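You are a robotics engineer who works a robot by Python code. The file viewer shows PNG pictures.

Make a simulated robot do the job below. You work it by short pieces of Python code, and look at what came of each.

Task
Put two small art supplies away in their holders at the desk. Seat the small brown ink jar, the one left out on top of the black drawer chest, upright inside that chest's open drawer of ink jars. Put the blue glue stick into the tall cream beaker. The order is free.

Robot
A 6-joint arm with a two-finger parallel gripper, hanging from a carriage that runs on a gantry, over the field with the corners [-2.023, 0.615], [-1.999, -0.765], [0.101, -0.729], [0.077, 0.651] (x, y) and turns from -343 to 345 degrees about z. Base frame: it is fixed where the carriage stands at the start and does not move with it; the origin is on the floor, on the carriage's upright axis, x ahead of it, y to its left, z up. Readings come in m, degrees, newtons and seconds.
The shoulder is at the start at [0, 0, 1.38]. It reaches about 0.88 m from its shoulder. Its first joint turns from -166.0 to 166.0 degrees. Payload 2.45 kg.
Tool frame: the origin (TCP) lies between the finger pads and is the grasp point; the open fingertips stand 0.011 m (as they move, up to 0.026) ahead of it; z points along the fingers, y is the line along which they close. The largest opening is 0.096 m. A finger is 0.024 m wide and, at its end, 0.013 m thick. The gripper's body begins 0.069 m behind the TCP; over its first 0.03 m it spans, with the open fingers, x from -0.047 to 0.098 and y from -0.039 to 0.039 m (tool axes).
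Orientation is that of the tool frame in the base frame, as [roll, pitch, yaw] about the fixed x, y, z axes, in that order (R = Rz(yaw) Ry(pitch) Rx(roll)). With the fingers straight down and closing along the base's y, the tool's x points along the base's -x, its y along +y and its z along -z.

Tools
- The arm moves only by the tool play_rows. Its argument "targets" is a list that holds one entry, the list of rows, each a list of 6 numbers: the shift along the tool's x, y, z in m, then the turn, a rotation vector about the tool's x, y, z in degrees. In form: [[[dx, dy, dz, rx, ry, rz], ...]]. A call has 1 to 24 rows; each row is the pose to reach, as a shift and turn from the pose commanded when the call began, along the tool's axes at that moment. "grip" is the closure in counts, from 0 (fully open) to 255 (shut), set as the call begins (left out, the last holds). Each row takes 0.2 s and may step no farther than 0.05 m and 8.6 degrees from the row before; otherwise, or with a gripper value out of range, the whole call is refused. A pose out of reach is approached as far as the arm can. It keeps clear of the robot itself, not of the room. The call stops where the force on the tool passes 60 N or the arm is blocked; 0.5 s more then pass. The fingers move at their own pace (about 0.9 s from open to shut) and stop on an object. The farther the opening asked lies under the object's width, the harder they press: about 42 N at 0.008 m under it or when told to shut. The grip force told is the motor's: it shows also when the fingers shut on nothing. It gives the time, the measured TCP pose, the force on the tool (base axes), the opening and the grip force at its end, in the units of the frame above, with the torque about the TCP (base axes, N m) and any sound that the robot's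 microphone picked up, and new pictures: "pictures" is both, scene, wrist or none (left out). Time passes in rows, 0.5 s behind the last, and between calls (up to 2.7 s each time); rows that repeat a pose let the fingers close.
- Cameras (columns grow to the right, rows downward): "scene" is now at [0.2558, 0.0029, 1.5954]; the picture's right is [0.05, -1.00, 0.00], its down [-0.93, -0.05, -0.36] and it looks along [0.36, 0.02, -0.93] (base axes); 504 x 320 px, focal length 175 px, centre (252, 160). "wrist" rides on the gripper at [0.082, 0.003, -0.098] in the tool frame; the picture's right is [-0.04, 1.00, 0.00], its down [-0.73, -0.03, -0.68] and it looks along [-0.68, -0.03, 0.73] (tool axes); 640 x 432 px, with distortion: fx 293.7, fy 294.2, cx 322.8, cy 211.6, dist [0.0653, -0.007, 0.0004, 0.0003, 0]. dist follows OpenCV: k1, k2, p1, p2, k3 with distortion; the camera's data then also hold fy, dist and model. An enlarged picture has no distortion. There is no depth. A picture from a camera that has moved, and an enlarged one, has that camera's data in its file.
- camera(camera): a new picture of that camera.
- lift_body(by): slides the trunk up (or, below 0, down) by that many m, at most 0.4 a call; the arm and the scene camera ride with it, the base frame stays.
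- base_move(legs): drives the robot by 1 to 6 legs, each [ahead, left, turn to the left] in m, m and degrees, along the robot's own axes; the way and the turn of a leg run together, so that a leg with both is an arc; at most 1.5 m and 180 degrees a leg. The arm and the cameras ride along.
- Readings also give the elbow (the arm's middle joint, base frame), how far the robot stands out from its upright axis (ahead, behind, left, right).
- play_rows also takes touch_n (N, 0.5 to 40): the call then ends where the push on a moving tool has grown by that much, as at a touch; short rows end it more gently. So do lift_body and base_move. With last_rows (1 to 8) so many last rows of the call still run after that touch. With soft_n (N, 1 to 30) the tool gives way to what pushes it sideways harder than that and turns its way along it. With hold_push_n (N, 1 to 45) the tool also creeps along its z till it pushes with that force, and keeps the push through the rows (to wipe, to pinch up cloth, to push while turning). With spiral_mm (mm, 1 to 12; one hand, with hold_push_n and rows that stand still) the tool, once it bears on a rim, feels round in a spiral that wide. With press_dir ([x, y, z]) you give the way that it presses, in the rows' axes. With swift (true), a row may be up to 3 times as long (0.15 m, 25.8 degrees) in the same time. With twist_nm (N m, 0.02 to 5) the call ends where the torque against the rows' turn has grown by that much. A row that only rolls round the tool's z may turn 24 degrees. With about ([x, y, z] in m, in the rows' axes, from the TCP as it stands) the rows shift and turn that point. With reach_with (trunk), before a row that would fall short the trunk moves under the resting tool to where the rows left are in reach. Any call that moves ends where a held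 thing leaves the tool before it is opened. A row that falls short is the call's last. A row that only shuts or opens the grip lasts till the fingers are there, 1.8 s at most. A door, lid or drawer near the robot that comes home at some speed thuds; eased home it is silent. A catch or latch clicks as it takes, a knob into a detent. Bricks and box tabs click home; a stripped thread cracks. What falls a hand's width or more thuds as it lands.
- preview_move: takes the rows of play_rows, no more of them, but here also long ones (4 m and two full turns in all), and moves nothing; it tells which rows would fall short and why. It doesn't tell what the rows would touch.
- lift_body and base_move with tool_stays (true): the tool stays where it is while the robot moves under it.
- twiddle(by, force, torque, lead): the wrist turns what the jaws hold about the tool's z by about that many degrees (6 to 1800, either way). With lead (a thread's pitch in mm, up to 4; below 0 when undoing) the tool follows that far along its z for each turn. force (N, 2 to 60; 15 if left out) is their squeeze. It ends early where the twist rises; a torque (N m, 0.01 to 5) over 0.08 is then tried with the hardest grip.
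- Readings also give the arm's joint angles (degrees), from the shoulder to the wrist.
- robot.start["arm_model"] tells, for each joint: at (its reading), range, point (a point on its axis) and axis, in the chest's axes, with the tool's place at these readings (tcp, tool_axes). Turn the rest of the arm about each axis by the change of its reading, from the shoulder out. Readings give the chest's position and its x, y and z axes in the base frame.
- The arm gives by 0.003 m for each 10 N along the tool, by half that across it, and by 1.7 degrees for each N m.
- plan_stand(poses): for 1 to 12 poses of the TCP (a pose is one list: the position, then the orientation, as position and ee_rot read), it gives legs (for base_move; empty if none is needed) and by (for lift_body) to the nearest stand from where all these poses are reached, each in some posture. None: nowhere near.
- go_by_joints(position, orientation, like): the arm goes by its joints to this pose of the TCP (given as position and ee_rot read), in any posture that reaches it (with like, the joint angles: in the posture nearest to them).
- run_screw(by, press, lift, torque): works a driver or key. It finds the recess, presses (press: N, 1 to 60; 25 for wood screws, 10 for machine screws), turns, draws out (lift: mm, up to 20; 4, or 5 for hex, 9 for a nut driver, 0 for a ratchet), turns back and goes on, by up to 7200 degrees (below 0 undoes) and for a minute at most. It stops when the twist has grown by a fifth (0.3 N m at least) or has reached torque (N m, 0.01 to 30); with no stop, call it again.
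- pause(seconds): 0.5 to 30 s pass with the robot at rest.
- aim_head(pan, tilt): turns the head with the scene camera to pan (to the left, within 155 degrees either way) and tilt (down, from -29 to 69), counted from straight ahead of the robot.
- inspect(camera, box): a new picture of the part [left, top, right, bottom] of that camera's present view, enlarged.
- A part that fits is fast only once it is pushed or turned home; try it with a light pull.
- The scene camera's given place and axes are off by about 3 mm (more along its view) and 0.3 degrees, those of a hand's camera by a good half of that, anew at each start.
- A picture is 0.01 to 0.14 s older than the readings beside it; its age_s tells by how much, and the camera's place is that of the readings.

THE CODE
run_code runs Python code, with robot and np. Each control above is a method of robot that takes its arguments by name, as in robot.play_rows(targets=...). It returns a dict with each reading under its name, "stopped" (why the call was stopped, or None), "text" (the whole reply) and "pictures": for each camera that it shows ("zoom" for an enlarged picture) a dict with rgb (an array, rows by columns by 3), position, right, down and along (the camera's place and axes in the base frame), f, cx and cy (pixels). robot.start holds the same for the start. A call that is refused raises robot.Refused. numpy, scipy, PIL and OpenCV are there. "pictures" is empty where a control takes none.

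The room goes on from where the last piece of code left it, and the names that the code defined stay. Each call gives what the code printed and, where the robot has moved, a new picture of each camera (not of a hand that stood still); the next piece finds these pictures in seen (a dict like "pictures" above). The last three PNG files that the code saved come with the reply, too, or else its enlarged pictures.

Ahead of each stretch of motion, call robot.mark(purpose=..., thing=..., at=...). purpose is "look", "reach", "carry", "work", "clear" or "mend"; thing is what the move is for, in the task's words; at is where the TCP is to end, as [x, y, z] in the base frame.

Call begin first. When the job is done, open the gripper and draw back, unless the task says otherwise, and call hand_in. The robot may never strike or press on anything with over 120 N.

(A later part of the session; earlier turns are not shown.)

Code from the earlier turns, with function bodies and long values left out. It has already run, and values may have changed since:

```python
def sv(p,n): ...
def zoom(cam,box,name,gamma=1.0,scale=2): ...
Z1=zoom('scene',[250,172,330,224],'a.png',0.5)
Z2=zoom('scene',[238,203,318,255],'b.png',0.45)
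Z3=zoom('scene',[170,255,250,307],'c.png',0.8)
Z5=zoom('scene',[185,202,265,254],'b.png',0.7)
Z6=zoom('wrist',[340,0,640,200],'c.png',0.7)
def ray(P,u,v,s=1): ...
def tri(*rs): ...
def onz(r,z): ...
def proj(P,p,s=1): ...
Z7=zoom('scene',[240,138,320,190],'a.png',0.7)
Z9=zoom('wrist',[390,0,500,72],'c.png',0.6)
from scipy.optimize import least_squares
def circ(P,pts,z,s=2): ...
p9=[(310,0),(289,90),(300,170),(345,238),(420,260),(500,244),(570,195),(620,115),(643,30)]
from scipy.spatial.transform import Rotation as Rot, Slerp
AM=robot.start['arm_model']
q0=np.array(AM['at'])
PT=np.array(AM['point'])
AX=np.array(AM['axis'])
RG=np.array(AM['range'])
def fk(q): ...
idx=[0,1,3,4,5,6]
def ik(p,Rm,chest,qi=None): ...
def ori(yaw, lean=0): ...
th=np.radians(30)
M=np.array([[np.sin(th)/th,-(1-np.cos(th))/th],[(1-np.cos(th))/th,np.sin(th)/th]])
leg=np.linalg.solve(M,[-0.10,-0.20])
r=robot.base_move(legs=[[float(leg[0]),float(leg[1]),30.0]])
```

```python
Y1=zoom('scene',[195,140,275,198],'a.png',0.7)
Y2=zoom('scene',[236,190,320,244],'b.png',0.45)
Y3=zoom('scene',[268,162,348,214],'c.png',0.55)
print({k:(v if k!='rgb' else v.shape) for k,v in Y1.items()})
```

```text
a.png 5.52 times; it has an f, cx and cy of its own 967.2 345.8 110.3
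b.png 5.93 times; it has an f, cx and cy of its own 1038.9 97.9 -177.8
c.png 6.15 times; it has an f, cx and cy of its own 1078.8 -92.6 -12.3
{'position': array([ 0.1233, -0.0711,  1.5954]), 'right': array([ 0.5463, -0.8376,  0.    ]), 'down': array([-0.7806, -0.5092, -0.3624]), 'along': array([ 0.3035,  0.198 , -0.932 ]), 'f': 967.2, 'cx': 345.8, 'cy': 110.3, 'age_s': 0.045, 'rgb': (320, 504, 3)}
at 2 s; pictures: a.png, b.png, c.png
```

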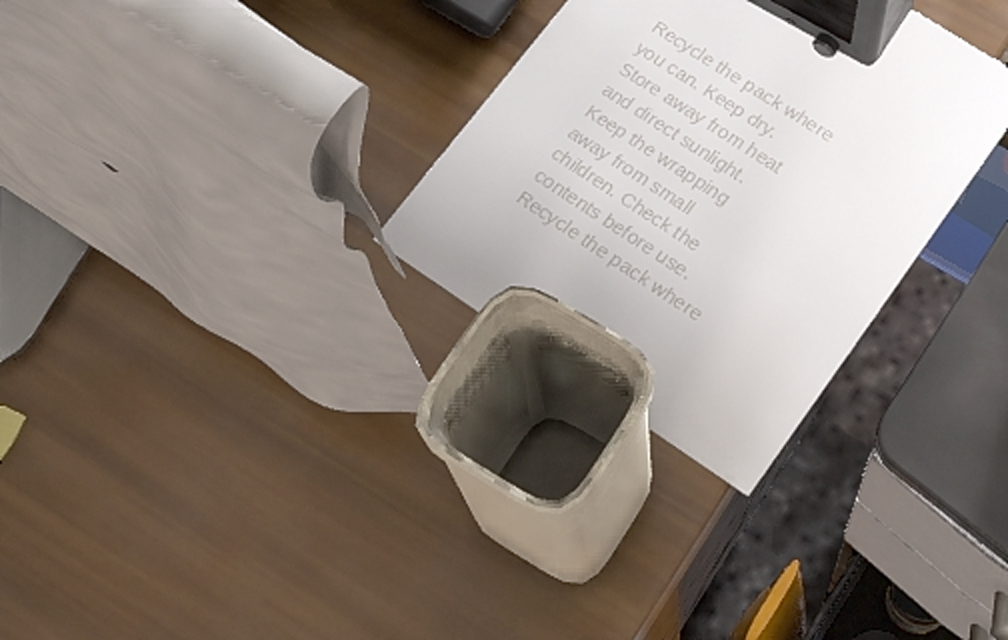

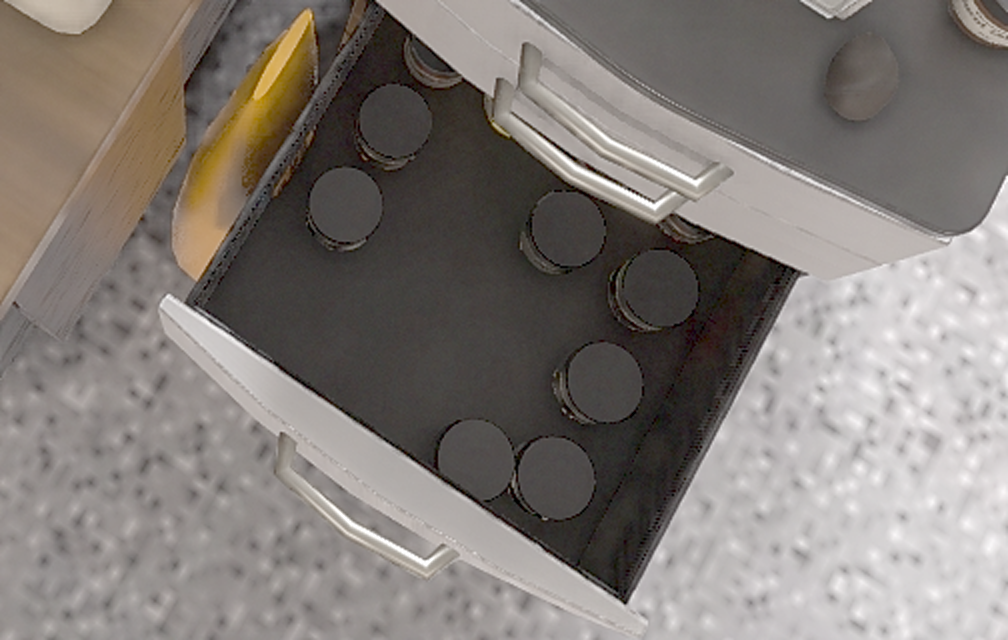

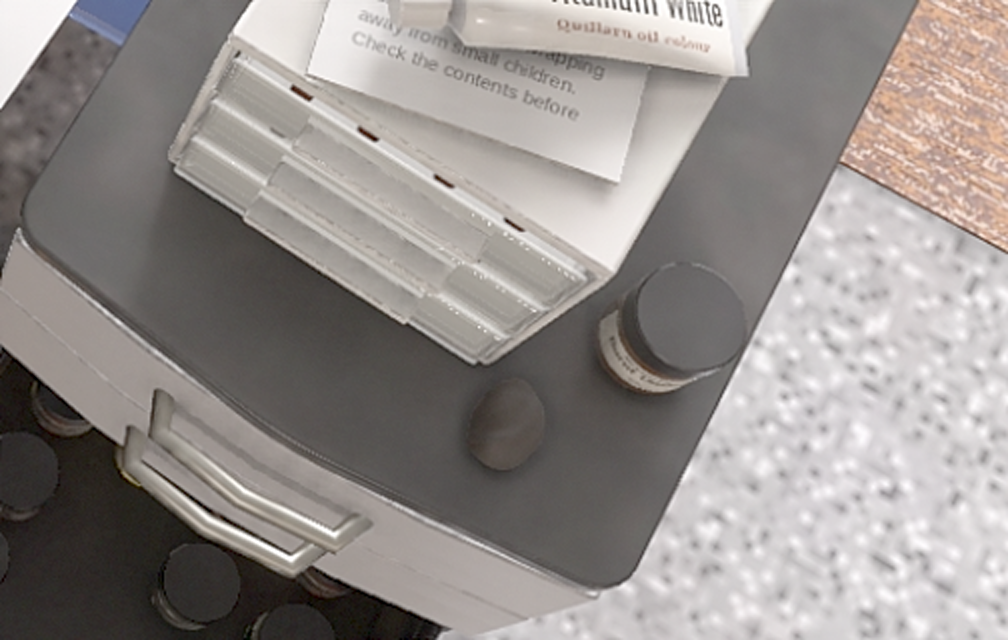

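```python
for n,a,b in [('L1',(314,155),(395,121)),('L2',(313,264),(346,205)),('R1',(634,170),(661,289)),('R2',(633,288),(604,382)),('R3',(639,406),(556,478)),('R4',(560,435),(476,460)),('frontR',(776,512),(628,601)),('frontL',(226,481),(187,304)),('panelL',(204,491),(160,303))]:
    print(n,tri(ray(Z2,*a,2),ray(Y2,*b,2)))
print('handle up',tri(ray(Z1,513,517,2),ray(Y3,333,547,2)))
print('handle lo',tri(ray(Z1,276,520,2),ray(Y3,124,466,2)))
print('paper FR',tri(ray(Z7,737,531,2),ray(Y3,619,182,2)))
print('tube c1',tri(ray(Z7,792,368,2),ray(Y3,748,76,2)))
print('jar',tri(ray(Z1,714,160,2),ray(Y3,691,316,2)))
print('deskpaper R',tri(ray(Z5,799,191,2),ray(Y1,749,495,2)))
print('deskpaper L',tri(ray(Z5,236,139,2),ray(Y1,375,240,2)))
print('cover top',tri(ray(Z5,229,231,2),ray(Y1,363,85,2)))
print('cover tip back',tri(ray(Z5,337,269,2),ray(Y1,405,277,2)))
print('cover tip front',tri(ray(Z5,424,314,2),ray(Y1,440,410,2)))
print('beaker corners',tri(ray(Z5,452,188,2),ray(Y1,512,288,2)),tri(ray(Z5,662,195,2),ray(Y1,651,366,2)),tri(ray(Z5,655,424,2),ray(Y1,560,507,2)),tri(ray(Z5,434,420,2),ray(Y1,417,424,2)))
Y4=zoom('scene',[160,185,240,237],'a.png',0.7)
Y5=zoom('scene',[70,10,300,200],'b.png',0.7)
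Y6=zoom('wrist',[280,0,540,176],'c.png',0.6)
```

```text
L1 (array([ 0.3412, -0.0672,  0.3379]), [0.0026, 0.0026])
L2 (array([ 0.2842, -0.0684,  0.3358]), [0.0025, 0.0025])
R1 (array([ 0.3428, -0.2453,  0.3388]), [0.0032, 0.0032])
R2 (array([ 0.2812, -0.2436,  0.3345]), [0.0025, 0.0025])
R3 (array([ 0.2219, -0.2461,  0.332 ]), [0.0026, 0.0026])
R4 (array([ 0.2054, -0.2034,  0.3324]), [0.0026, 0.0026])
frontR (array([ 0.1821, -0.2873,  0.4526]), [0.0029, 0.0029])
frontL (array([ 0.1809, -0.0241,  0.4404]), [0.003, 0.003])
panelL (array([ 0.1746, -0.0125,  0.4296]), [0.0016, 0.0016])
handle up (array([ 0.3374, -0.1995,  0.6262]), [0.0016, 0.0016])
handle lo (array([ 0.3392, -0.1091,  0.5187]), [0.0021, 0.0021])
paper FR (array([ 0.4633, -0.1976,  0.8326]), [0.0021, 0.0021])
tube c1 (array([ 0.5267, -0.2203,  0.8331]), [0.0018, 0.0018])
jar (array([ 0.4722, -0.2627,  0.7345]), [0.002, 0.002])
deskpaper R (array([0.3014, 0.0175, 0.7531]), [0.0021, 0.0021])
deskpaper L (array([0.309 , 0.23  , 0.7489]), [0.0024, 0.0024])
cover top (array([0.2675, 0.1345, 1.1019]), [0.0007, 0.0007])
cover tip back (array([0.2631, 0.1463, 0.9333]), [0.0014, 0.0014])
cover tip front (array([0.2518, 0.1442, 0.7935]), [0.002, 0.002])
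beaker corners (array([0.2888, 0.1212, 0.8989]), [0.002, 0.002]) (array([0.2892, 0.0565, 0.9117]), [0.0011, 0.0011]) (array([0.2262, 0.0529, 0.9204]), [0.0008, 0.0008]) (array([0.224 , 0.1168, 0.9109]), [0.002, 0.002])
a.png 6.15 times; it has an f, cx and cy of its own 1078.8 572.0 -153.8
b.png 1.68 times; it has an f, cx and cy of its own 295.3 364.8 252.6
c.png 2.53 times; it has an f, cx and cy of its own 742.9 108.0 520.4
at 2 s; pictures: a.png, b.png, c.png
```

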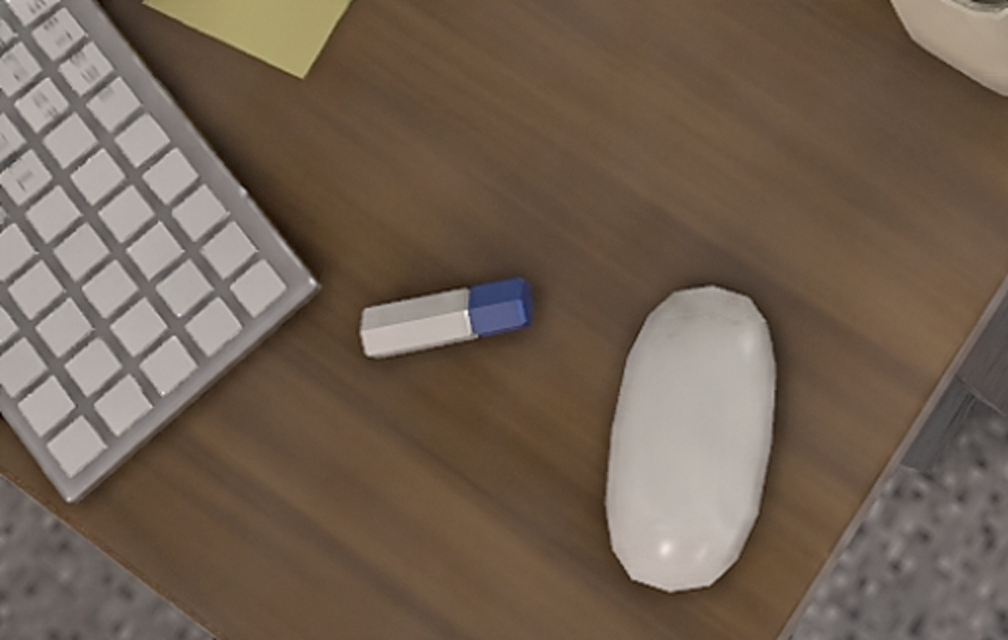

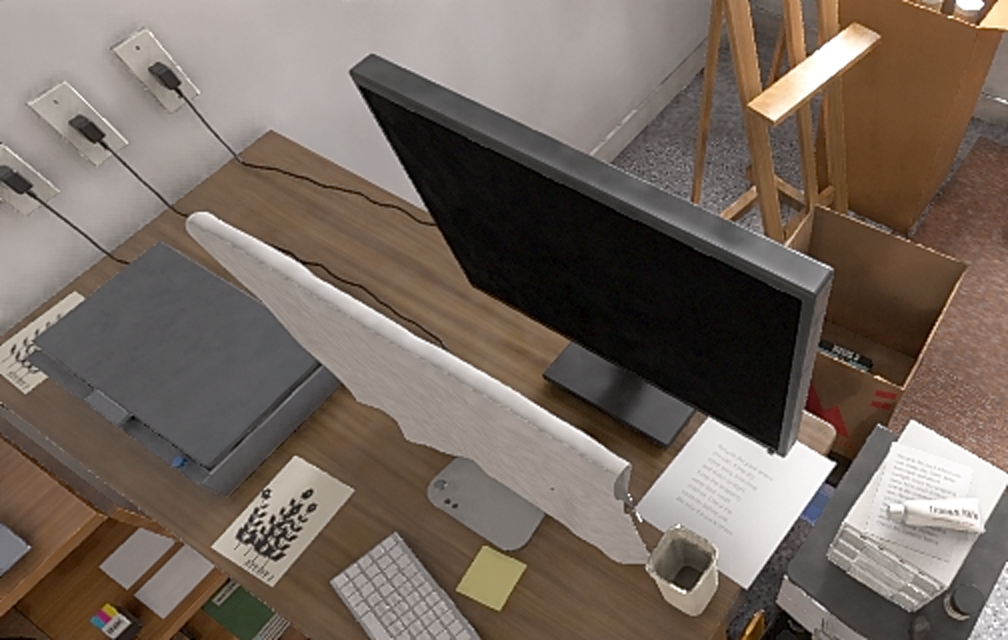

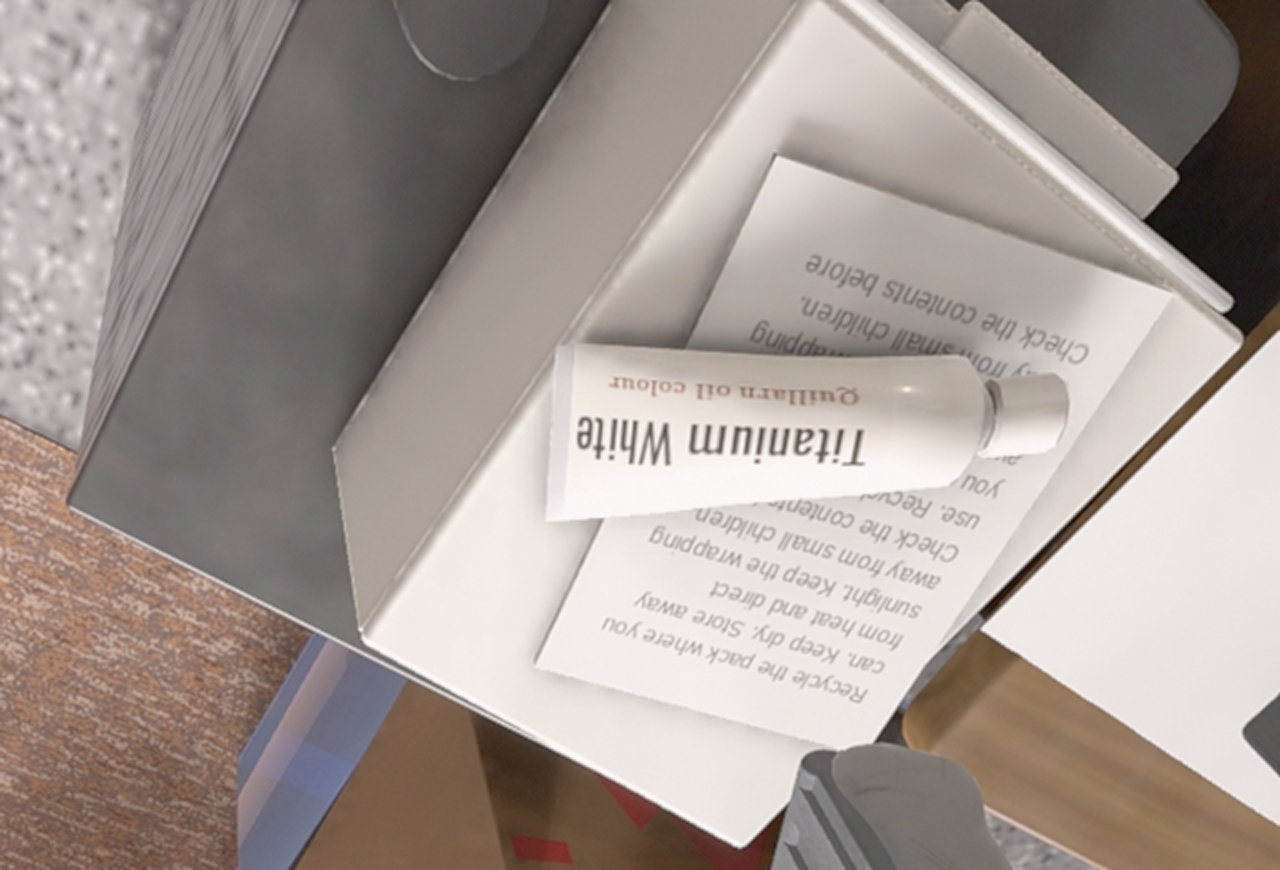

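```python
W1=seen['wrist'];S1=seen['scene']
def Rof(r): return Rot.from_euler('xyz',r['ee_rot'],degrees=True).as_matrix()
def totool(r,ry):
    R=Rof(r);return R.T@(ry[0]-r['position']),R.T@ry[1]
def onx(ry,x): o,d=ry;return (o+d*(x-o[0])/d[0]).round(4)
for n,p in [('knuckle outL',(98,258)),('discL',(125,247)),('knuckle outR',(564,240)),('discR',(533,235)),('tipL out',(178,168)),('tipL in',(207,162)),('tipR in',(440,154)),('tipR out',(474,158)),('rootL',(215,355)),('rootR',(436,352)),('padL top',(160,240))]:
    print(n,onx(totool(r,ray(W1,*p)),0.012))
G=zoom('scene',[380,90,504,190],'a.png',0.8)
G2=zoom('scene',[0,120,140,300],'b.png',0.7)
print('stick',tri(ray(Z3,329,415,2),ray(Y4,362,330,2)),tri(ray(Z3,429,320,2),ray(Y4,469,310,2)),'kb',tri(ray(Z3,256,388,2),ray(Y4,320,287,2)),'note',tri(ray(Z3,116,179,2),ray(Y4,303,78,2)))
```

```text
knuckle outL [ 0.012  -0.0657 -0.0427]
discL [ 0.012  -0.0599 -0.0387]
knuckle outR [ 0.012   0.0723 -0.0401]
discR [ 0.012  0.065 -0.038]
tipL out [ 0.012  -0.0595  0.0047]
tipL in [ 0.012  -0.0485  0.0088]
tipR in [0.012  0.0514 0.009 ]
tipR out [0.012  0.0637 0.0049]
rootL [ 0.012  -0.0228 -0.0721]
rootR [ 0.012   0.027  -0.0721]
padL top [ 0.012  -0.0503 -0.0362]
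a.png 3.20 times; it has an f, cx and cy of its own 561.0 -302.4 224.0
b.png 1.78 times; it has an f, cx and cy of its own 311.7 448.0 71.1
stick (array([0.0225, 0.2112, 0.7659]), [0.0019, 0.0019]) (array([0.0495, 0.1833, 0.7642]), [0.0021, 0.0021]) kb (array([0.0238, 0.2407, 0.7489]), [0.0019, 0.0019]) note (array([0.0812, 0.2969, 0.7543]), [0.0019, 0.0019])
at 2 s; pictures: a.png, b.png
```

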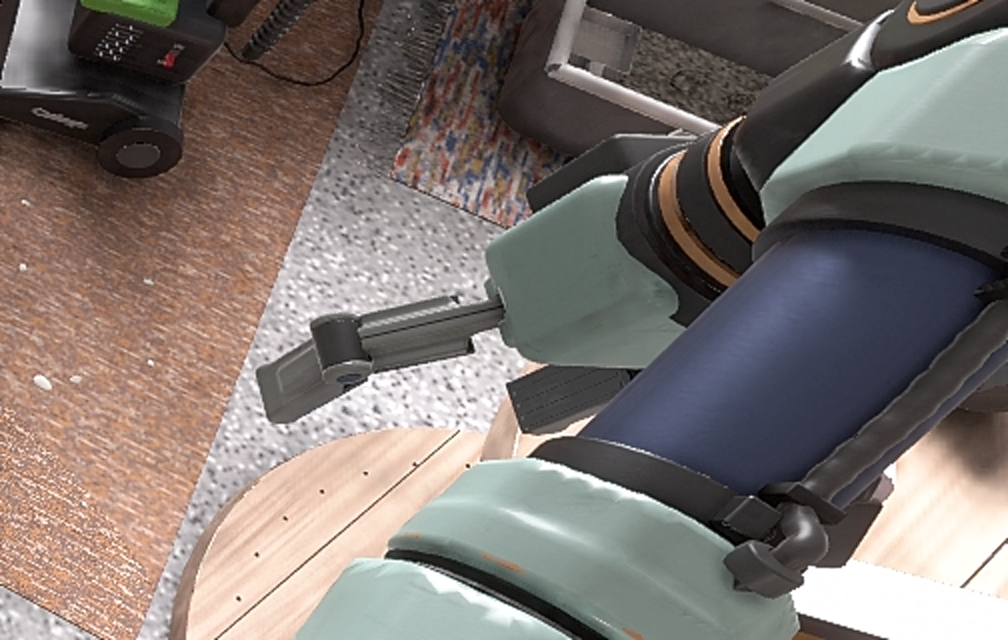

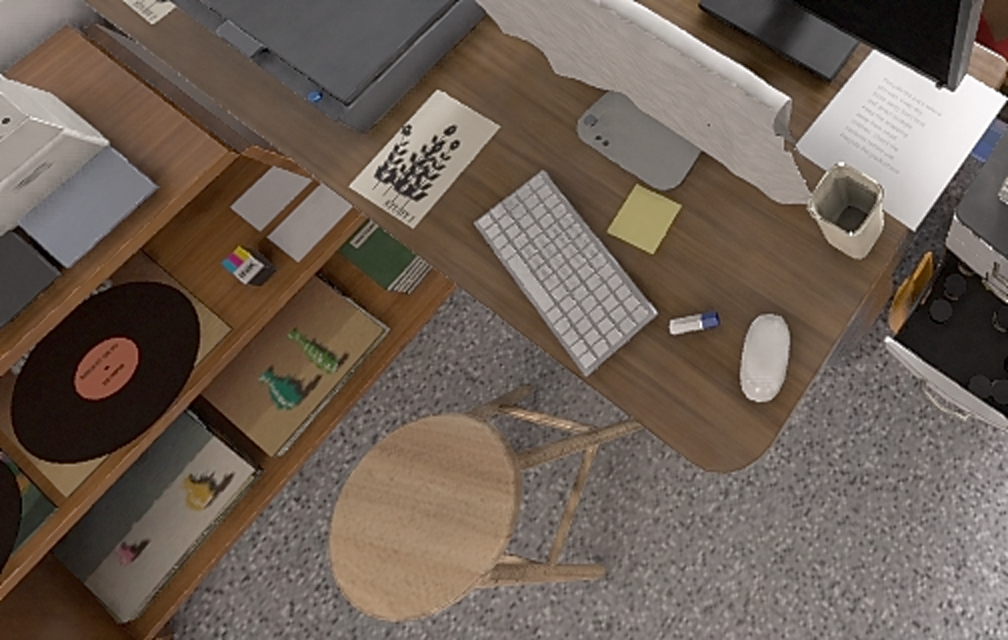

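```python
from scipy.interpolate import CubicSpline, PchipInterpolator
cur=r
def mkpath(p0,R0,wps,n=None,vmax=0.04,wmax=7.5):
    P=np.array([p0]+[w[0] for w in wps],float);Rs=Rot.from_matrix([R0]+[w[1] for w in wps])
    seg=np.maximum(np.linalg.norm(np.diff(P,axis=0),axis=1)/vmax,np.degrees((Rs[:-1].inv()*Rs[1:]).magnitude())/wmax)+1e-6
    s=np.r_[0,np.cumsum(seg)]
    if n is None: n=int(np.ceil(s[-1]))+2
    w=np.ones(n)
    if n>=5: w[0]=w[-1]=.35;w[1]=w[-2]=.75
    elif n>=3: w[0]=w[-1]=.6
    t=np.minimum(np.cumsum(w)/w.sum()*s[-1],s[-1])
    return list(zip(PchipInterpolator(s,P)(t),Slerp(s,Rs)(t).as_matrix()))
def torows(path,p0,R0):
    return [[float(v) for v in np.r_[R0.T@(p-p0),np.degrees(Rot.from_matrix(R0.T@R).as_rotvec())]] for p,R in path]
def rows(wps,**k):
    p0=np.array(cur['position']);R0=Rof(cur)
    return torows(mkpath(p0,R0,wps,**k),p0,R0)
def go(wps,n=None,vmax=0.04,wmax=7.5,**k):
    global cur
    cur=robot.play_rows(targets=[rows(wps,n=n,vmax=vmax,wmax=wmax)],**k);print(cur['text']);return cur
def ikw(p,R,zc,qi=None,base=None):
    C=np.array(cur['chest axes']).T;c=np.array(cur['chest position']).copy();c[2]=zc
    if base is not None: c[:2]=base[:2];C=Rot.from_euler('z',base[2],degrees=True).as_matrix()
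    q,e,el=ik(C.T@(np.array(p)-c),C.T@R,np.zeros(3),qi)
    return q,e,(el@C.T+c).round(3)
def chk(path,zc,qi=None,base=None):
    q=qi
    for p,R in path:
        q,e,el=ikw(p,R,zc,q,base);print(np.round(p,3),q.tolist(),e,el.tolist())
    return q
np.set_printoptions(suppress=True)
RJ=ori(270,12);PJ=np.array([0.475,-0.263,0.718]);HJ=PJ-0.08*RJ[:,2]
q=chk(mkpath(np.array([0.5254,-0.326,0.979]),Rof(cur),[(HJ,RJ)]),1.20)
q=chk([(PJ,RJ)],1.20,q)
print()
q=chk(mkpath(PJ,RJ,[([0.468,-0.272,0.765],RJ),([0.36,-0.25,0.765],RJ),([0.275,-0.18,0.72],RJ),([0.255,-0.14,0.62],RJ),([0.255,-0.13,0.53],RJ)]),1.20,q)
print()
q=chk([([0.255,-0.13,z],RJ) for z in (0.42,0.36,0.31)],1.09,q)
```

```text
[ 0.523 -0.324  0.972] [41.4, 67.5, 0.0, 47.6, 0.6, -114.8, -43.4] 0.0 [[0.238, -0.269, 1.098], [0.522, -0.326, 1.194]]
[ 0.519 -0.32   0.957] [41.5, 64.7, 0.0, 50.6, 1.7, -114.8, -47.9] 0.0 [[0.231, -0.268, 1.082], [0.517, -0.326, 1.179]]
[ 0.514 -0.315  0.937] [41.6, 61.4, 0.0, 53.7, 3.1, -114.5, -53.9] 0.0 [[0.224, -0.268, 1.063], [0.509, -0.326, 1.159]]
[ 0.508 -0.31   0.917] [41.7, 58.4, 0.0, 56.0, 4.6, -113.7, -59.9] 0.0 [[0.217, -0.267, 1.046], [0.503, -0.326, 1.138]]
[ 0.503 -0.305  0.898] [41.9, 55.8, 0.0, 57.6, 6.1, -112.8, -66.1] 0.0 [[0.209, -0.266, 1.031], [0.497, -0.326, 1.118]]
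[ 0.497 -0.3    0.878] [42.0, 53.3, 0.0, 58.6, 7.4, -111.6, -72.3] 0.0 [[0.202, -0.266, 1.018], [0.491, -0.326, 1.098]]
[ 0.492 -0.295  0.858] [42.1, 51.2, 0.0, 59.0, 8.7, -110.2, -78.7] 0.0 [[0.195, -0.264, 1.007], [0.487, -0.326, 1.077]]
[ 0.487 -0.29   0.838] [42.2, 49.3, 0.0, 58.8, 10.0, -108.7, -85.2] 0.0 [[0.188, -0.263, 0.997], [0.482, -0.326, 1.057]]
[ 0.481 -0.285  0.818] [42.3, 47.7, 0.0, 58.0, 11.1, -107.0, -91.8] 0.0 [[0.183, -0.263, 0.989], [0.479, -0.326, 1.036]]
[ 0.477 -0.281  0.803] [42.3, 46.7, 0.0, 57.1, 11.8, -105.7, -96.9] 0.0 [[0.179, -0.262, 0.984], [0.476, -0.326, 1.02]]
[ 0.475 -0.28   0.796] [42.3, 46.2, 0.0, 56.5, 12.1, -105.0, -99.3] 0.0 [[0.178, -0.261, 0.981], [0.475, -0.326, 1.013]]
[ 0.475 -0.263  0.718] [40.7, 45.8, 0.0, 42.7, 11.8, -90.7, -100.7] 0.0 [[0.177, -0.253, 0.979], [0.474, -0.309, 0.935]]

[ 0.474 -0.267  0.736] [41.1, 45.2, 0.0, 47.2, 11.8, -94.6, -100.3] 0.0 [[0.175, -0.255, 0.976], [0.474, -0.312, 0.953]]
[ 0.469 -0.272  0.764] [41.7, 44.0, 0.0, 54.7, 12.0, -100.9, -99.5] 0.0 [[0.169, -0.257, 0.971], [0.469, -0.318, 0.981]]
[ 0.446 -0.269  0.765] [41.9, 38.9, 0.0, 64.4, 12.2, -105.5, -98.8] 0.0 [[0.148, -0.253, 0.947], [0.446, -0.315, 0.982]]
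[ 0.4   -0.261  0.765] [42.0, 30.3, 0.0, 79.6, 12.7, -111.9, -97.4] 0.0 [[0.108, -0.246, 0.913], [0.4, -0.307, 0.982]]
[ 0.358 -0.249  0.765] [41.7, 23.1, 0.0, 90.7, 13.1, -115.0, -96.1] 0.58 [[0.072, -0.236, 0.889], [0.358, -0.295, 0.978]]
[ 0.325 -0.23   0.758] [39.9, 16.5, 0.0, 98.4, 13.3, -115.0, -94.1] 1.17 [[0.036, -0.225, 0.871], [0.323, -0.275, 0.966]]
[ 0.294 -0.203  0.741] [36.9, 10.7, 0.0, 104.1, 13.3, -115.0, -91.1] 0.54 [[0.003, -0.214, 0.859], [0.293, -0.249, 0.953]]
[ 0.275 -0.18   0.72 ] [33.8, 6.8, 0.0, 105.9, 13.0, -112.9, -88.6] 0.0 [[-0.019, -0.207, 0.853], [0.275, -0.226, 0.937]]
[ 0.264 -0.162  0.69 ] [31.1, 4.0, 0.0, 103.7, 12.6, -107.5, -87.2] 0.0 [[-0.036, -0.204, 0.849], [0.265, -0.208, 0.907]]
[ 0.257 -0.148  0.651] [28.7, 2.0, 0.0, 98.6, 12.2, -100.1, -86.5] 0.0 [[-0.048, -0.201, 0.847], [0.257, -0.193, 0.868]]
[ 0.255 -0.139  0.612] [27.3, 1.7, 0.0, 91.7, 12.0, -92.7, -86.6] 0.0 [[-0.05, -0.2, 0.847], [0.255, -0.185, 0.829]]
[ 0.255 -0.133  0.574] [26.3, 2.6, 0.0, 83.5, 12.0, -85.3, -87.2] 0.0 [[-0.045, -0.198, 0.848], [0.255, -0.179, 0.79]]
[ 0.255 -0.13   0.544] [25.9, 3.8, 0.0, 76.2, 12.2, -79.4, -88.0] 0.0 [[-0.037, -0.197, 0.849], [0.255, -0.176, 0.761]]
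[ 0.255 -0.13   0.53 ] [25.9, 4.6, 0.0, 72.5, 12.3, -76.5, -88.6] 0.0 [[-0.033, -0.197, 0.85], [0.255, -0.176, 0.747]]

[ 0.255 -0.13   0.42 ] [25.9, 4.6, 0.0, 72.5, 12.3, -76.5, -88.6] 0.0 [[-0.033, -0.197, 0.74], [0.255, -0.176, 0.637]]
[ 0.255 -0.13   0.36 ] [25.9, 10.4, 0.0, 52.4, 13.5, -62.5, -92.0] 0.0 [[0.002, -0.194, 0.748], [0.255, -0.176, 0.577]]
[ 0.255 -0.13   0.31 ] [25.8, 26.2, 0.0, 12.7, 19.0, -39.4, -100.5] 0.25 [[0.091, -0.188, 0.788], [0.253, -0.176, 0.529]]
at 2 s; pictures: none, as the robot has not moved
```

```python
robot.mark(purpose='reach',thing='small brown ink jar',at=HJ.round(3).tolist())
cur=robot.lift_body(by=-0.165);print(cur['stopped'],cur['position'])
print(robot.preview_move(targets=[rows([(HJ,RJ)])])['text'])
if cur['stopped'] is None: go([(HJ,RJ)],grip=65)
```

```text
None [0.5265, -0.3253, 0.9943]
every row is in reach
clock: 6.8
position: [0.4725, -0.2808, 0.7949]
ee_rot: [179.8, 12.0, -90.2]
wrist_force: [0.2, 0.2, 0.1]
torque: [0.01, 0.01, 0.03]
width: 0.0718
gripper_force: 0.1
joint angles: [42.4, 45.6, 0.0, 54.6, 12.0, -102.8, -99.9]
elbow: [0.1762, -0.2602, 0.9913]
joints allow a turn about the tool's z of: [270.0, -70.0]
trunk travel left (down, up): [-0.409, 0.193]
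robot x, y, heading: [-0.0955, -0.2009, 30.1]
stands out: [0.504, 0.097, 0.114, 0.468]
chest position: [-0.0966, -0.2021, 1.2159]
chest axes: [[0.8652, 0.5015, 0.0], [-0.5015, 0.8652, -0.0001], [0.0, 0.0, 1.0]]
head pan, tilt: [3.0, 68.8]
at 7 s; pictures: scene, wrist
```

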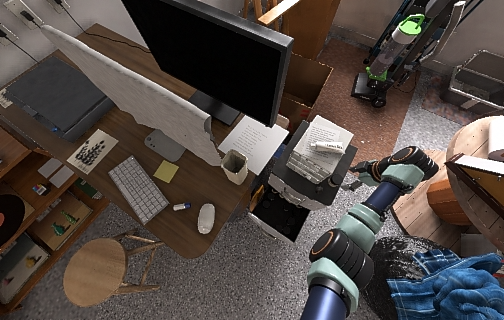

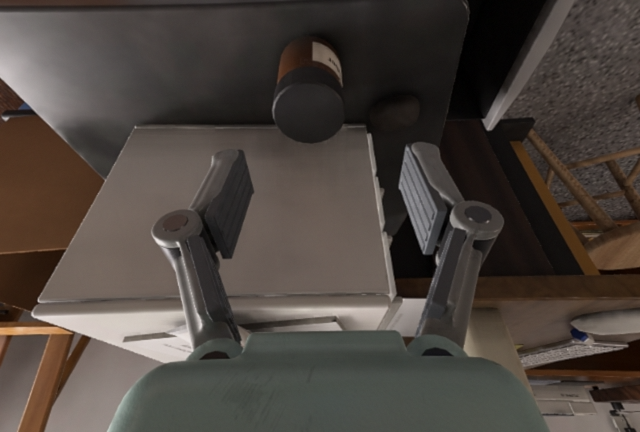

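```python
X1=zoom('wrist',[220,25,400,150],'a.png',0.6)
X2=zoom('scene',[300,135,420,210],'b.png',0.6)
X3=zoom('scene',[200,135,280,187],'c.png',0.7)
W2=seen['wrist'];S2=seen['scene']
```

```text
a.png 3.59 times; it has an f, cx and cy of its own 1053.1 364.9 653.0
b.png 4.20 times; it has an f, cx and cy of its own 736.3 -201.6 107.5
c.png 6.15 times; it has an f, cx and cy of its own 1078.8 325.8 153.8
at 7 s; pictures: a.png, b.png, c.png
```

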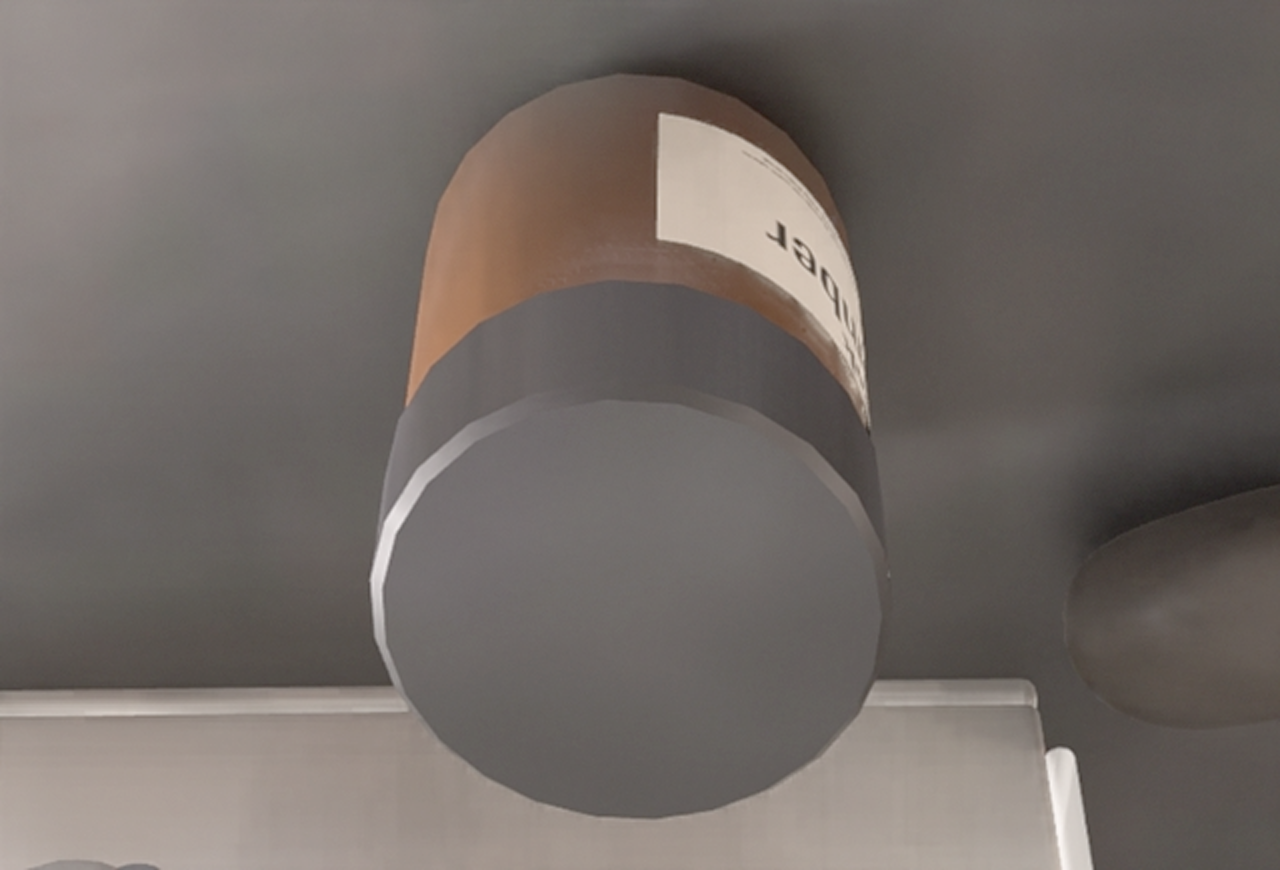

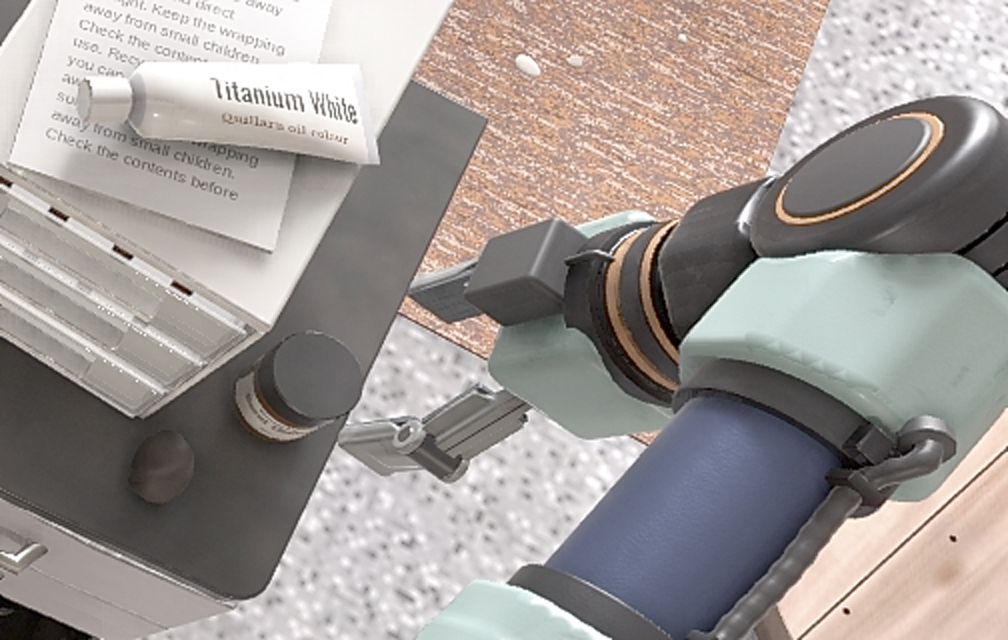

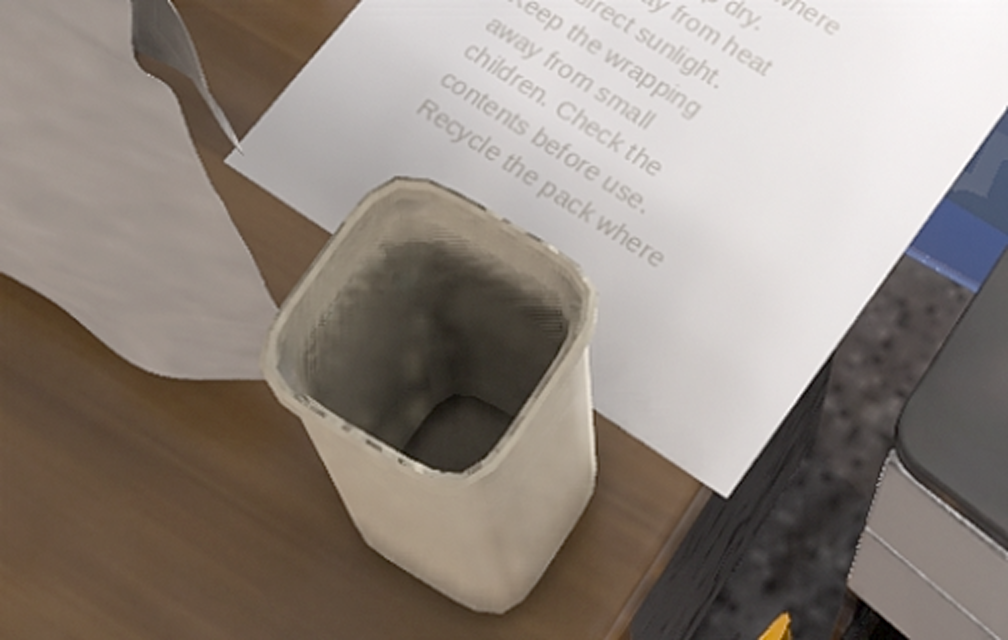

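```python
pl=[(610,401),(476,442),(402,525),(384,590),(408,705),(530,800),(650,818),(770,785),(865,700),(880,600),(810,470),(745,425)]
pb=[(620,73),(560,86),(505,115),(466,155),(680,78),(740,100),(790,137)]
for z in (0.725,0.73,0.735): print(z,circ(X1,pl,z),circ(Z9,p9,z))
for z in (0.668,0.674,0.68): print(z,circ(X1,pb,z))
print('tray base',onz(ray(X1,1030,680,2),0.674), 'tray top corner',tri(ray(W2,397,299),ray(Y6,815,0,2)),tri(ray(W2,33,313),ray(Y6,363,637,2),ray(Z6,512,570,2)))
print('box', tri(totool(r,ray(G,530,192,2)),totool(cur,ray(X2,468,291,2))),tri(totool(r,ray(G,615,138,2)),totool(cur,ray(X2,528,280,2))))
def ony(ry,y): o,d=ry;return (o+d*(y-o[1])/d[1]).round(4)
for y in (0.012,0.016,0.02): print(y,[ony(totool(cur,ray(X2,*p,2)),s*y) for p,s in [((468,291),1),((490,238),-1),((528,280),1),((555,219),-1),((560,308),1)]])
```

```text
0.725 (array([ 0.4805, -0.2682,  0.021 ]), 0.0004) (array([ 0.4803, -0.2606,  0.0218]), 0.0003)
0.73 (array([ 0.4802, -0.272 ,  0.0203]), 0.0004) (array([ 0.4795, -0.2621,  0.0216]), 0.0003)
0.735 (array([ 0.4798, -0.2757,  0.0197]), 0.0004) (array([ 0.4787, -0.2635,  0.0214]), 0.0004)
0.668 (array([ 0.4807, -0.2657,  0.0216]), 0.0)
0.674 (array([ 0.4805, -0.269 ,  0.021 ]), 0.0)
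0.68 (array([ 0.4801, -0.2724,  0.0203]), 0.0)
tray base [ 0.4384 -0.221   0.674 ] tray top corner (array([ 0.4344, -0.2056,  0.8167]), [0.0026, 0.0026]) (array([ 0.6344, -0.2146,  0.8203]), [0.0011, 0.0014, 0.0014])
box (array([-0.0418,  0.0129, -0.0821]), [0.0008, 0.0008]) (array([-0.0417,  0.0153, -0.1143]), [0.0001, 0.0001])
0.012 [array([-0.0413,  0.012 , -0.0821]), array([-0.0437, -0.012 , -0.0845]), array([-0.0388,  0.012 , -0.1096]), array([-0.043 , -0.012 , -0.1162]), array([-0.0215,  0.012 , -0.107 ])]
0.016 [array([-0.0448,  0.016 , -0.0879]), array([-0.0405, -0.016 , -0.0791]), array([-0.0423,  0.016 , -0.1152]), array([-0.0398, -0.016 , -0.1111]), array([-0.0252,  0.016 , -0.1125])]
0.02 [array([-0.0482,  0.02  , -0.0938]), array([-0.0373, -0.02  , -0.0737]), array([-0.0458,  0.02  , -0.1207]), array([-0.0366, -0.02  , -0.106 ]), array([-0.0289,  0.02  , -0.118 ])]
at 7 s; pictures: none, as the robot has not moved
```

```python
OB={
'chestBR':[(Z7,852,144),(Z6,198,550),(Y6,68,506)],
'trayBR':[(Z7,769,128),(Z6,512,570),(Y6,363,637),(W2,33,313)],
'trayBL':[(Z7,360,97),(Z6,963,571),(Y6,741,847)],
'papBR':[(Z7,640,163),(Z6,686,519),(Y6,536,667)],
'papFR':[(Z7,737,531),(Z6,753,21),(Y6,776,155),(Y3,619,182),(X2,272,250),(Z1,613,113)],
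'papFL':[(Z7,419,580),(Y6,1172,294),(Y3,307,75),(Z1,295,162)],
'tube1':[(Z7,792,368),(Z6,605,272),(Y6,556,345),(Y3,748,76),(X2,380,164)],
'tube2':[(Z7,716,262),(Z6,650,406),(Y6,547,521),(X2,359,64)],
'dpR':[(Z5,799,191),(Y1,749,495),(X3,727,498)],
'dpL':[(Z5,236,139),(Y1,375,240),(X3,224,161)],
'note':[(Z3,116,179),(Y4,303,78)],
'L1':[(Z2,314,155),(Y2,395,121)],'L2':[(Z2,313,264),(Y2,346,205)],'R2':[(Z2,633,288),(Y2,604,382)],'R3':[(Z2,639,406),(Y2,556,478)],'R4':[(Z2,560,435),(Y2,476,460)],
'jar':[(Z1,714,160),(Y3,691,316),(X2,317,376),(X1,633,622)],
'stickmid':[(Z3,429,320),(Y4,469,310)],
'traybase':[(Z6,402,402),(Y6,333,450),(W2,136,125)],
}
def kind(P): return 0 if P['rgb'].shape[1]==504 else 1
def cray(P,u,v,cal=None):
    cal=CAL if cal is None else cal
    s=1 if ('dist' in P or abs(P['f']-175)<2) else 2
    o,d=ray(P,u,v,s);C=np.c_[P['right'],P['down'],P['along']];c=cal[6*kind(P):6*kind(P)+6]
    return o+C@c[:3],C@Rot.from_rotvec(c[3:]).apply(np.linalg.solve(C,d))
def tri0(rs,ws):
    A=np.zeros((3,3));b=np.zeros(3)
    for (o,d),w in zip(rs,ws):
        M=(np.eye(3)-np.outer(d,d))*w*w;A+=M;b+=M@o
    return np.linalg.solve(A,b)
def res(cal):
    out=list(cal/np.array([.003,.003,.005,.005,.005,.005,.0018,.0018,.003,.003,.003,.003]))
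    for n,ob in OB.items():
        rs=[cray(*o,cal) for o in ob];p=tri0(rs,np.ones(len(rs)))
        for o,d in rs: out+=list(np.cross(p-o,d)/0.001)
    return np.array(out)
def calib():
    global CAL
    s=least_squares(res,np.zeros(12),x_scale=0.003,diff_step=None);CAL=s.x;print(CAL.round(4),s.cost)
    for n,ob in OB.items(): print(n,tri(*[cray(*o) for o in ob]))
calib()
```

```text
[-0.     -0.0016  0.0011  0.0064 -0.0029  0.0038 -0.0013  0.0009  0.0009
 -0.0024 -0.0012 -0.0018] 8.311055576169638
chestBR (array([ 0.7079, -0.3   ,  0.6621]), [0.0002, 0.0006, 0.0007])
trayBR (array([ 0.6359, -0.2159,  0.8215]), [0.0002, 0.0007, 0.0005, 0.0008])
trayBL (array([ 0.6418, -0.0542,  0.8228]), [0.0005, 0.0007, 0.0004])
papBR (array([ 0.6161, -0.1633,  0.8271]), [0.0002, 0.0002, 0.0001])
papFR (array([ 0.4704, -0.1945,  0.8258]), [0.0002, 0.0002, 0.0007, 0.0009, 0.0006, 0.0006])
papFL (array([ 0.4453, -0.0783,  0.8274]), [0.0004, 0.0003, 0.0006, 0.0005])
tube1 (array([ 0.5331, -0.2173,  0.829 ]), [0.0002, 0.0004, 0.0005, 0.0003, 0.0001])
tube2 (array([ 0.5746, -0.1902,  0.8297]), [0.0002, 0.0003, 0.0001, 0.0002])
dpR (array([0.3084, 0.023 , 0.744 ]), [0.0004, 0.0006, 0.0005])
dpL (array([0.3163, 0.2372, 0.7438]), [0.0004, 0.0005, 0.0001])
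note (array([0.0869, 0.3048, 0.7493]), [0.0002, 0.0002])
L1 (array([ 0.3505, -0.0602,  0.3238]), [0.0001, 0.0001])
L2 (array([ 0.2928, -0.0613,  0.3213]), [0.0001, 0.0001])
R2 (array([ 0.2894, -0.2385,  0.3184]), [0.0, 0.0])
R3 (array([ 0.2295, -0.241 ,  0.315 ]), [0.0, 0.0])
R4 (array([ 0.2128, -0.1978,  0.3156]), [0.0, 0.0])
jar (array([ 0.4826, -0.262 ,  0.7182]), [0.0009, 0.0009, 0.0002, 0.0002])
stickmid (array([0.0546, 0.1906, 0.7581]), [0.0, 0.0])
traybase (array([ 0.6377, -0.2153,  0.6622]), [0.001, 0.0009, 0.0005])
at 7 s; pictures: none, as the robot has not moved
```

```python
PJ=np.array([0.482,-0.2625,0.703])
robot.mark(purpose='reach',thing='small brown ink jar',at=PJ.tolist())
go([(PJ,RJ)],vmax=0.025,pictures='wrist')
Wg=cur['pictures']['wrist'];sv(Wg,'a.png')
```

```text
clock: 8.5
position: [0.483, -0.2642, 0.7045]
ee_rot: [-179.8, 11.9, -90.0]
wrist_force: [0.7, -0.1, -0.1]
torque: [-0.01, 0.0, -0.03]
width: 0.0718
gripper_force: 0.0
joint angles: [40.6, 52.2, 0.0, 24.3, 12.0, -78.7, -103.2]
elbow: [0.1997, -0.259, 1.0271]
joints allow a turn about the tool's z of: [270.0, -60.0]
trunk travel left (down, up): [-0.409, 0.193]
robot x, y, heading: [-0.0955, -0.2009, 30.1]
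stands out: [0.521, 0.097, 0.114, 0.458]
chest position: [-0.0967, -0.2021, 1.2159]
chest axes: [[0.8652, 0.5015, 0.0], [-0.5015, 0.8652, 0.0], [0.0001, 0.0, 1.0]]
head pan, tilt: [3.0, 68.8]
at 8 s; pictures: scene, wrist, a.png
```

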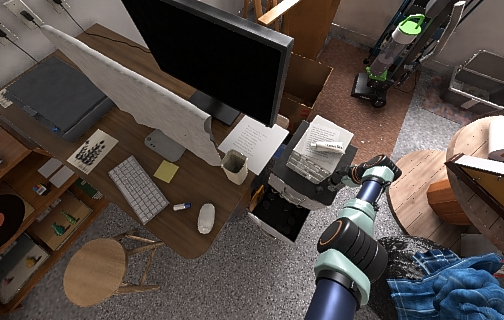

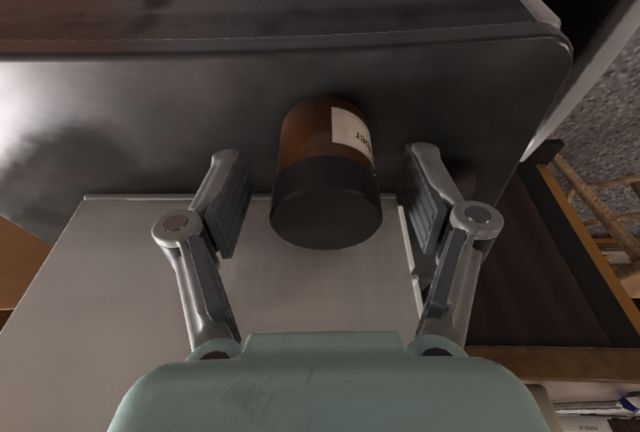

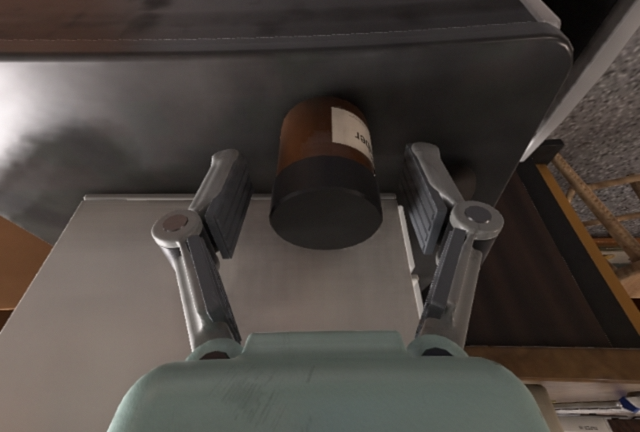

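```python
cur=robot.play_rows(targets=[[[0]*6]],grip=160,pictures='wrist');print(cur['text'])
GJ=cur
for n,a,b in [('M1',(523,163),(569,228)),('R1',(634,170),(661,289)),('frontR',(776,512),(628,601)),('frontL',(226,481),(187,304))]:
    print(n,tri(cray(Z2,*a),cray(Y2,*b)))
print('handle',onz(cray(Z1,420,524),0.615),onz(cray(Z1,400,541),0.505))
print('front inner top',onz(cray(Z2,450,493),0.425),onz(cray(Z2,450,472),0.265),onz(cray(Y2,380,430),0.425),'right inner',onz(cray(Z2,762,300),0.425),onz(cray(Z2,690,300),0.265))
```

```text
clock: 9.2
position: [0.4833, -0.2642, 0.7047]
ee_rot: [-179.8, 11.9, -90.0]
wrist_force: [0.7, -0.4, -0.3]
mean force: [0.06, -0.05, 0.3]
torque: [-0.03, 0.0, -0.01]
width: 0.0445
gripper_force: 32.6
joint angles: [40.6, 52.2, 0.0, 24.2, 12.0, -78.7, -103.2]
elbow: [0.1997, -0.259, 1.0271]
joints allow a turn about the tool's z of: [270.0, -60.0]
trunk travel left (down, up): [-0.409, 0.193]
robot x, y, heading: [-0.0955, -0.2009, 30.1]
stands out: [0.509, 0.097, 0.114, 0.458]
chest position: [-0.0966, -0.2021, 1.2159]
chest axes: [[0.8652, 0.5015, 0.0], [-0.5015, 0.8652, 0.0], [0.0, 0.0, 1.0]]
head pan, tilt: [3.0, 68.8]
M1 (array([ 0.3523, -0.1781,  0.3249]), [0.0008, 0.0008])
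R1 (array([ 0.3518, -0.2405,  0.3227]), [0.0006, 0.0006])
frontR (array([ 0.1885, -0.2831,  0.437 ]), [0.0006, 0.0006])
frontL (array([ 0.188 , -0.0168,  0.4271]), [0.0006, 0.0006])
handle [ 0.34   -0.1556  0.615 ] [ 0.3409 -0.1637  0.505 ]
front inner top [ 0.1879 -0.1263  0.425 ] [ 0.189  -0.1439  0.265 ] [ 0.1906 -0.1371  0.425 ] right inner [ 0.2844 -0.2834  0.425 ] [ 0.286  -0.2812  0.265 ]
at 9 s; pictures: scene, wrist
```

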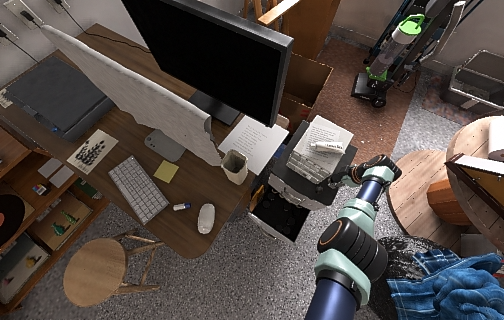

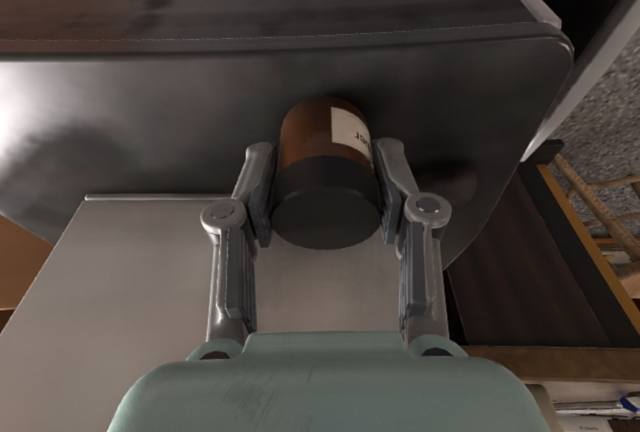

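```python
RG_=Rof(GJ)
wp=[([0.478,-0.274,0.755],RG_),([0.37,-0.255,0.76],RG_),([0.28,-0.18,0.725],RG_),([0.262,-0.135,0.63],RG_),([0.262,-0.122,0.52],RG_)]
rw=rows(wp);print(len(rw));pv=robot.preview_move(targets=[rw])['text'];print(pv)
if 'every row is in reach' in pv:
    robot.mark(purpose='carry',thing='small brown ink jar',at=[0.262,-0.122,0.306])
    go(wp)
```

```text
15
every row is in reach
clock: 12.6
position: [0.2604, -0.1196, 0.5221]
ee_rot: [-179.8, 11.9, -90.0]
wrist_force: [1.3, -0.1, -1.8]
torque: [0.0, -0.01, 0.03]
width: 0.0445
gripper_force: 41.5
joint angles: [24.2, 7.3, 0.0, 64.1, 12.5, -70.5, -88.3]
elbow: [-0.0159, -0.1918, 0.8717]
joints allow a turn about the tool's z of: [260.0, -80.0]
trunk travel left (down, up): [-0.409, 0.193]
robot x, y, heading: [-0.0955, -0.2009, 30.1]
stands out: [0.388, 0.094, 0.114, 0.222]
chest position: [-0.0966, -0.202, 1.2159]
chest axes: [[0.8652, 0.5015, 0.0001], [-0.5015, 0.8652, 0.0], [-0.0001, 0.0, 1.0]]
head pan, tilt: [3.0, 68.8]
at 13 s; pictures: scene, wrist
```

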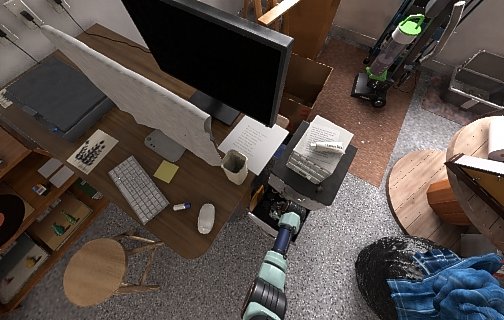

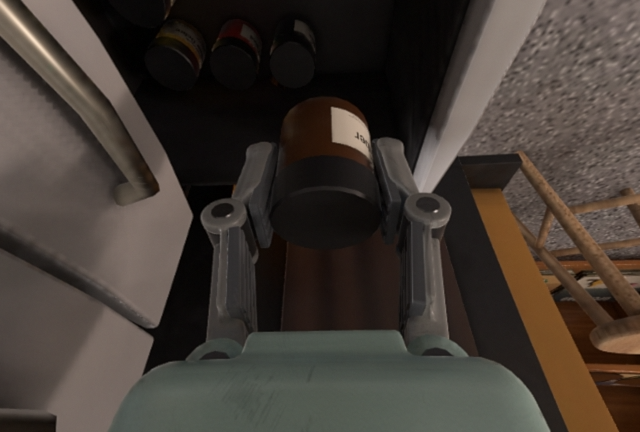

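```python
V1=zoom('wrist',[130,0,340,140],'a.png',0.4)
W3=seen['wrist']
a=tri(cray(W3,293,64),cray(Z2,313,264),cray(Y2,346,205));b=tri(cray(W3,234,65),cray(Z2,314,155),cray(Y2,395,121));print(a,b)
if a[0][2]<0.335:
    cur=robot.lift_body(by=-0.18);print(cur['text'])
```

```text
a.png 3.13 times; it has an f, cx and cy of its own 918.2 586.4 647.0
(array([ 0.2936, -0.0616,  0.31  ]), [0.0003, 0.0005, 0.0008]) (array([ 0.3526, -0.0607,  0.3075]), [0.0004, 0.001, 0.0009])
clock: 15.3
position: [0.2602, -0.1194, 0.3421]
ee_rot: [-179.8, 11.9, -90.0]
wrist_force: [0.2, 0.4, -0.7]
torque: [0.04, 0.01, -0.03]
width: 0.0445
gripper_force: 41.7
joint angles: [24.2, 7.2, 0.0, 64.4, 12.5, -70.7, -88.2]
elbow: [-0.019, -0.1949, 0.6894]
trunk travel left (down, up): [-0.229, 0.373]
robot x, y, heading: [-0.0955, -0.2009, 30.1]
stands out: [0.388, 0.094, 0.114, 0.222]
chest position: [-0.0954, -0.2022, 1.0351]
chest axes: [[0.8652, 0.5015, 0.0001], [-0.5015, 0.8652, 0.0], [-0.0001, 0.0, 1.0]]
head pan, tilt: [3.0, 68.8]
at 15 s; pictures: scene, wrist, a.png
```

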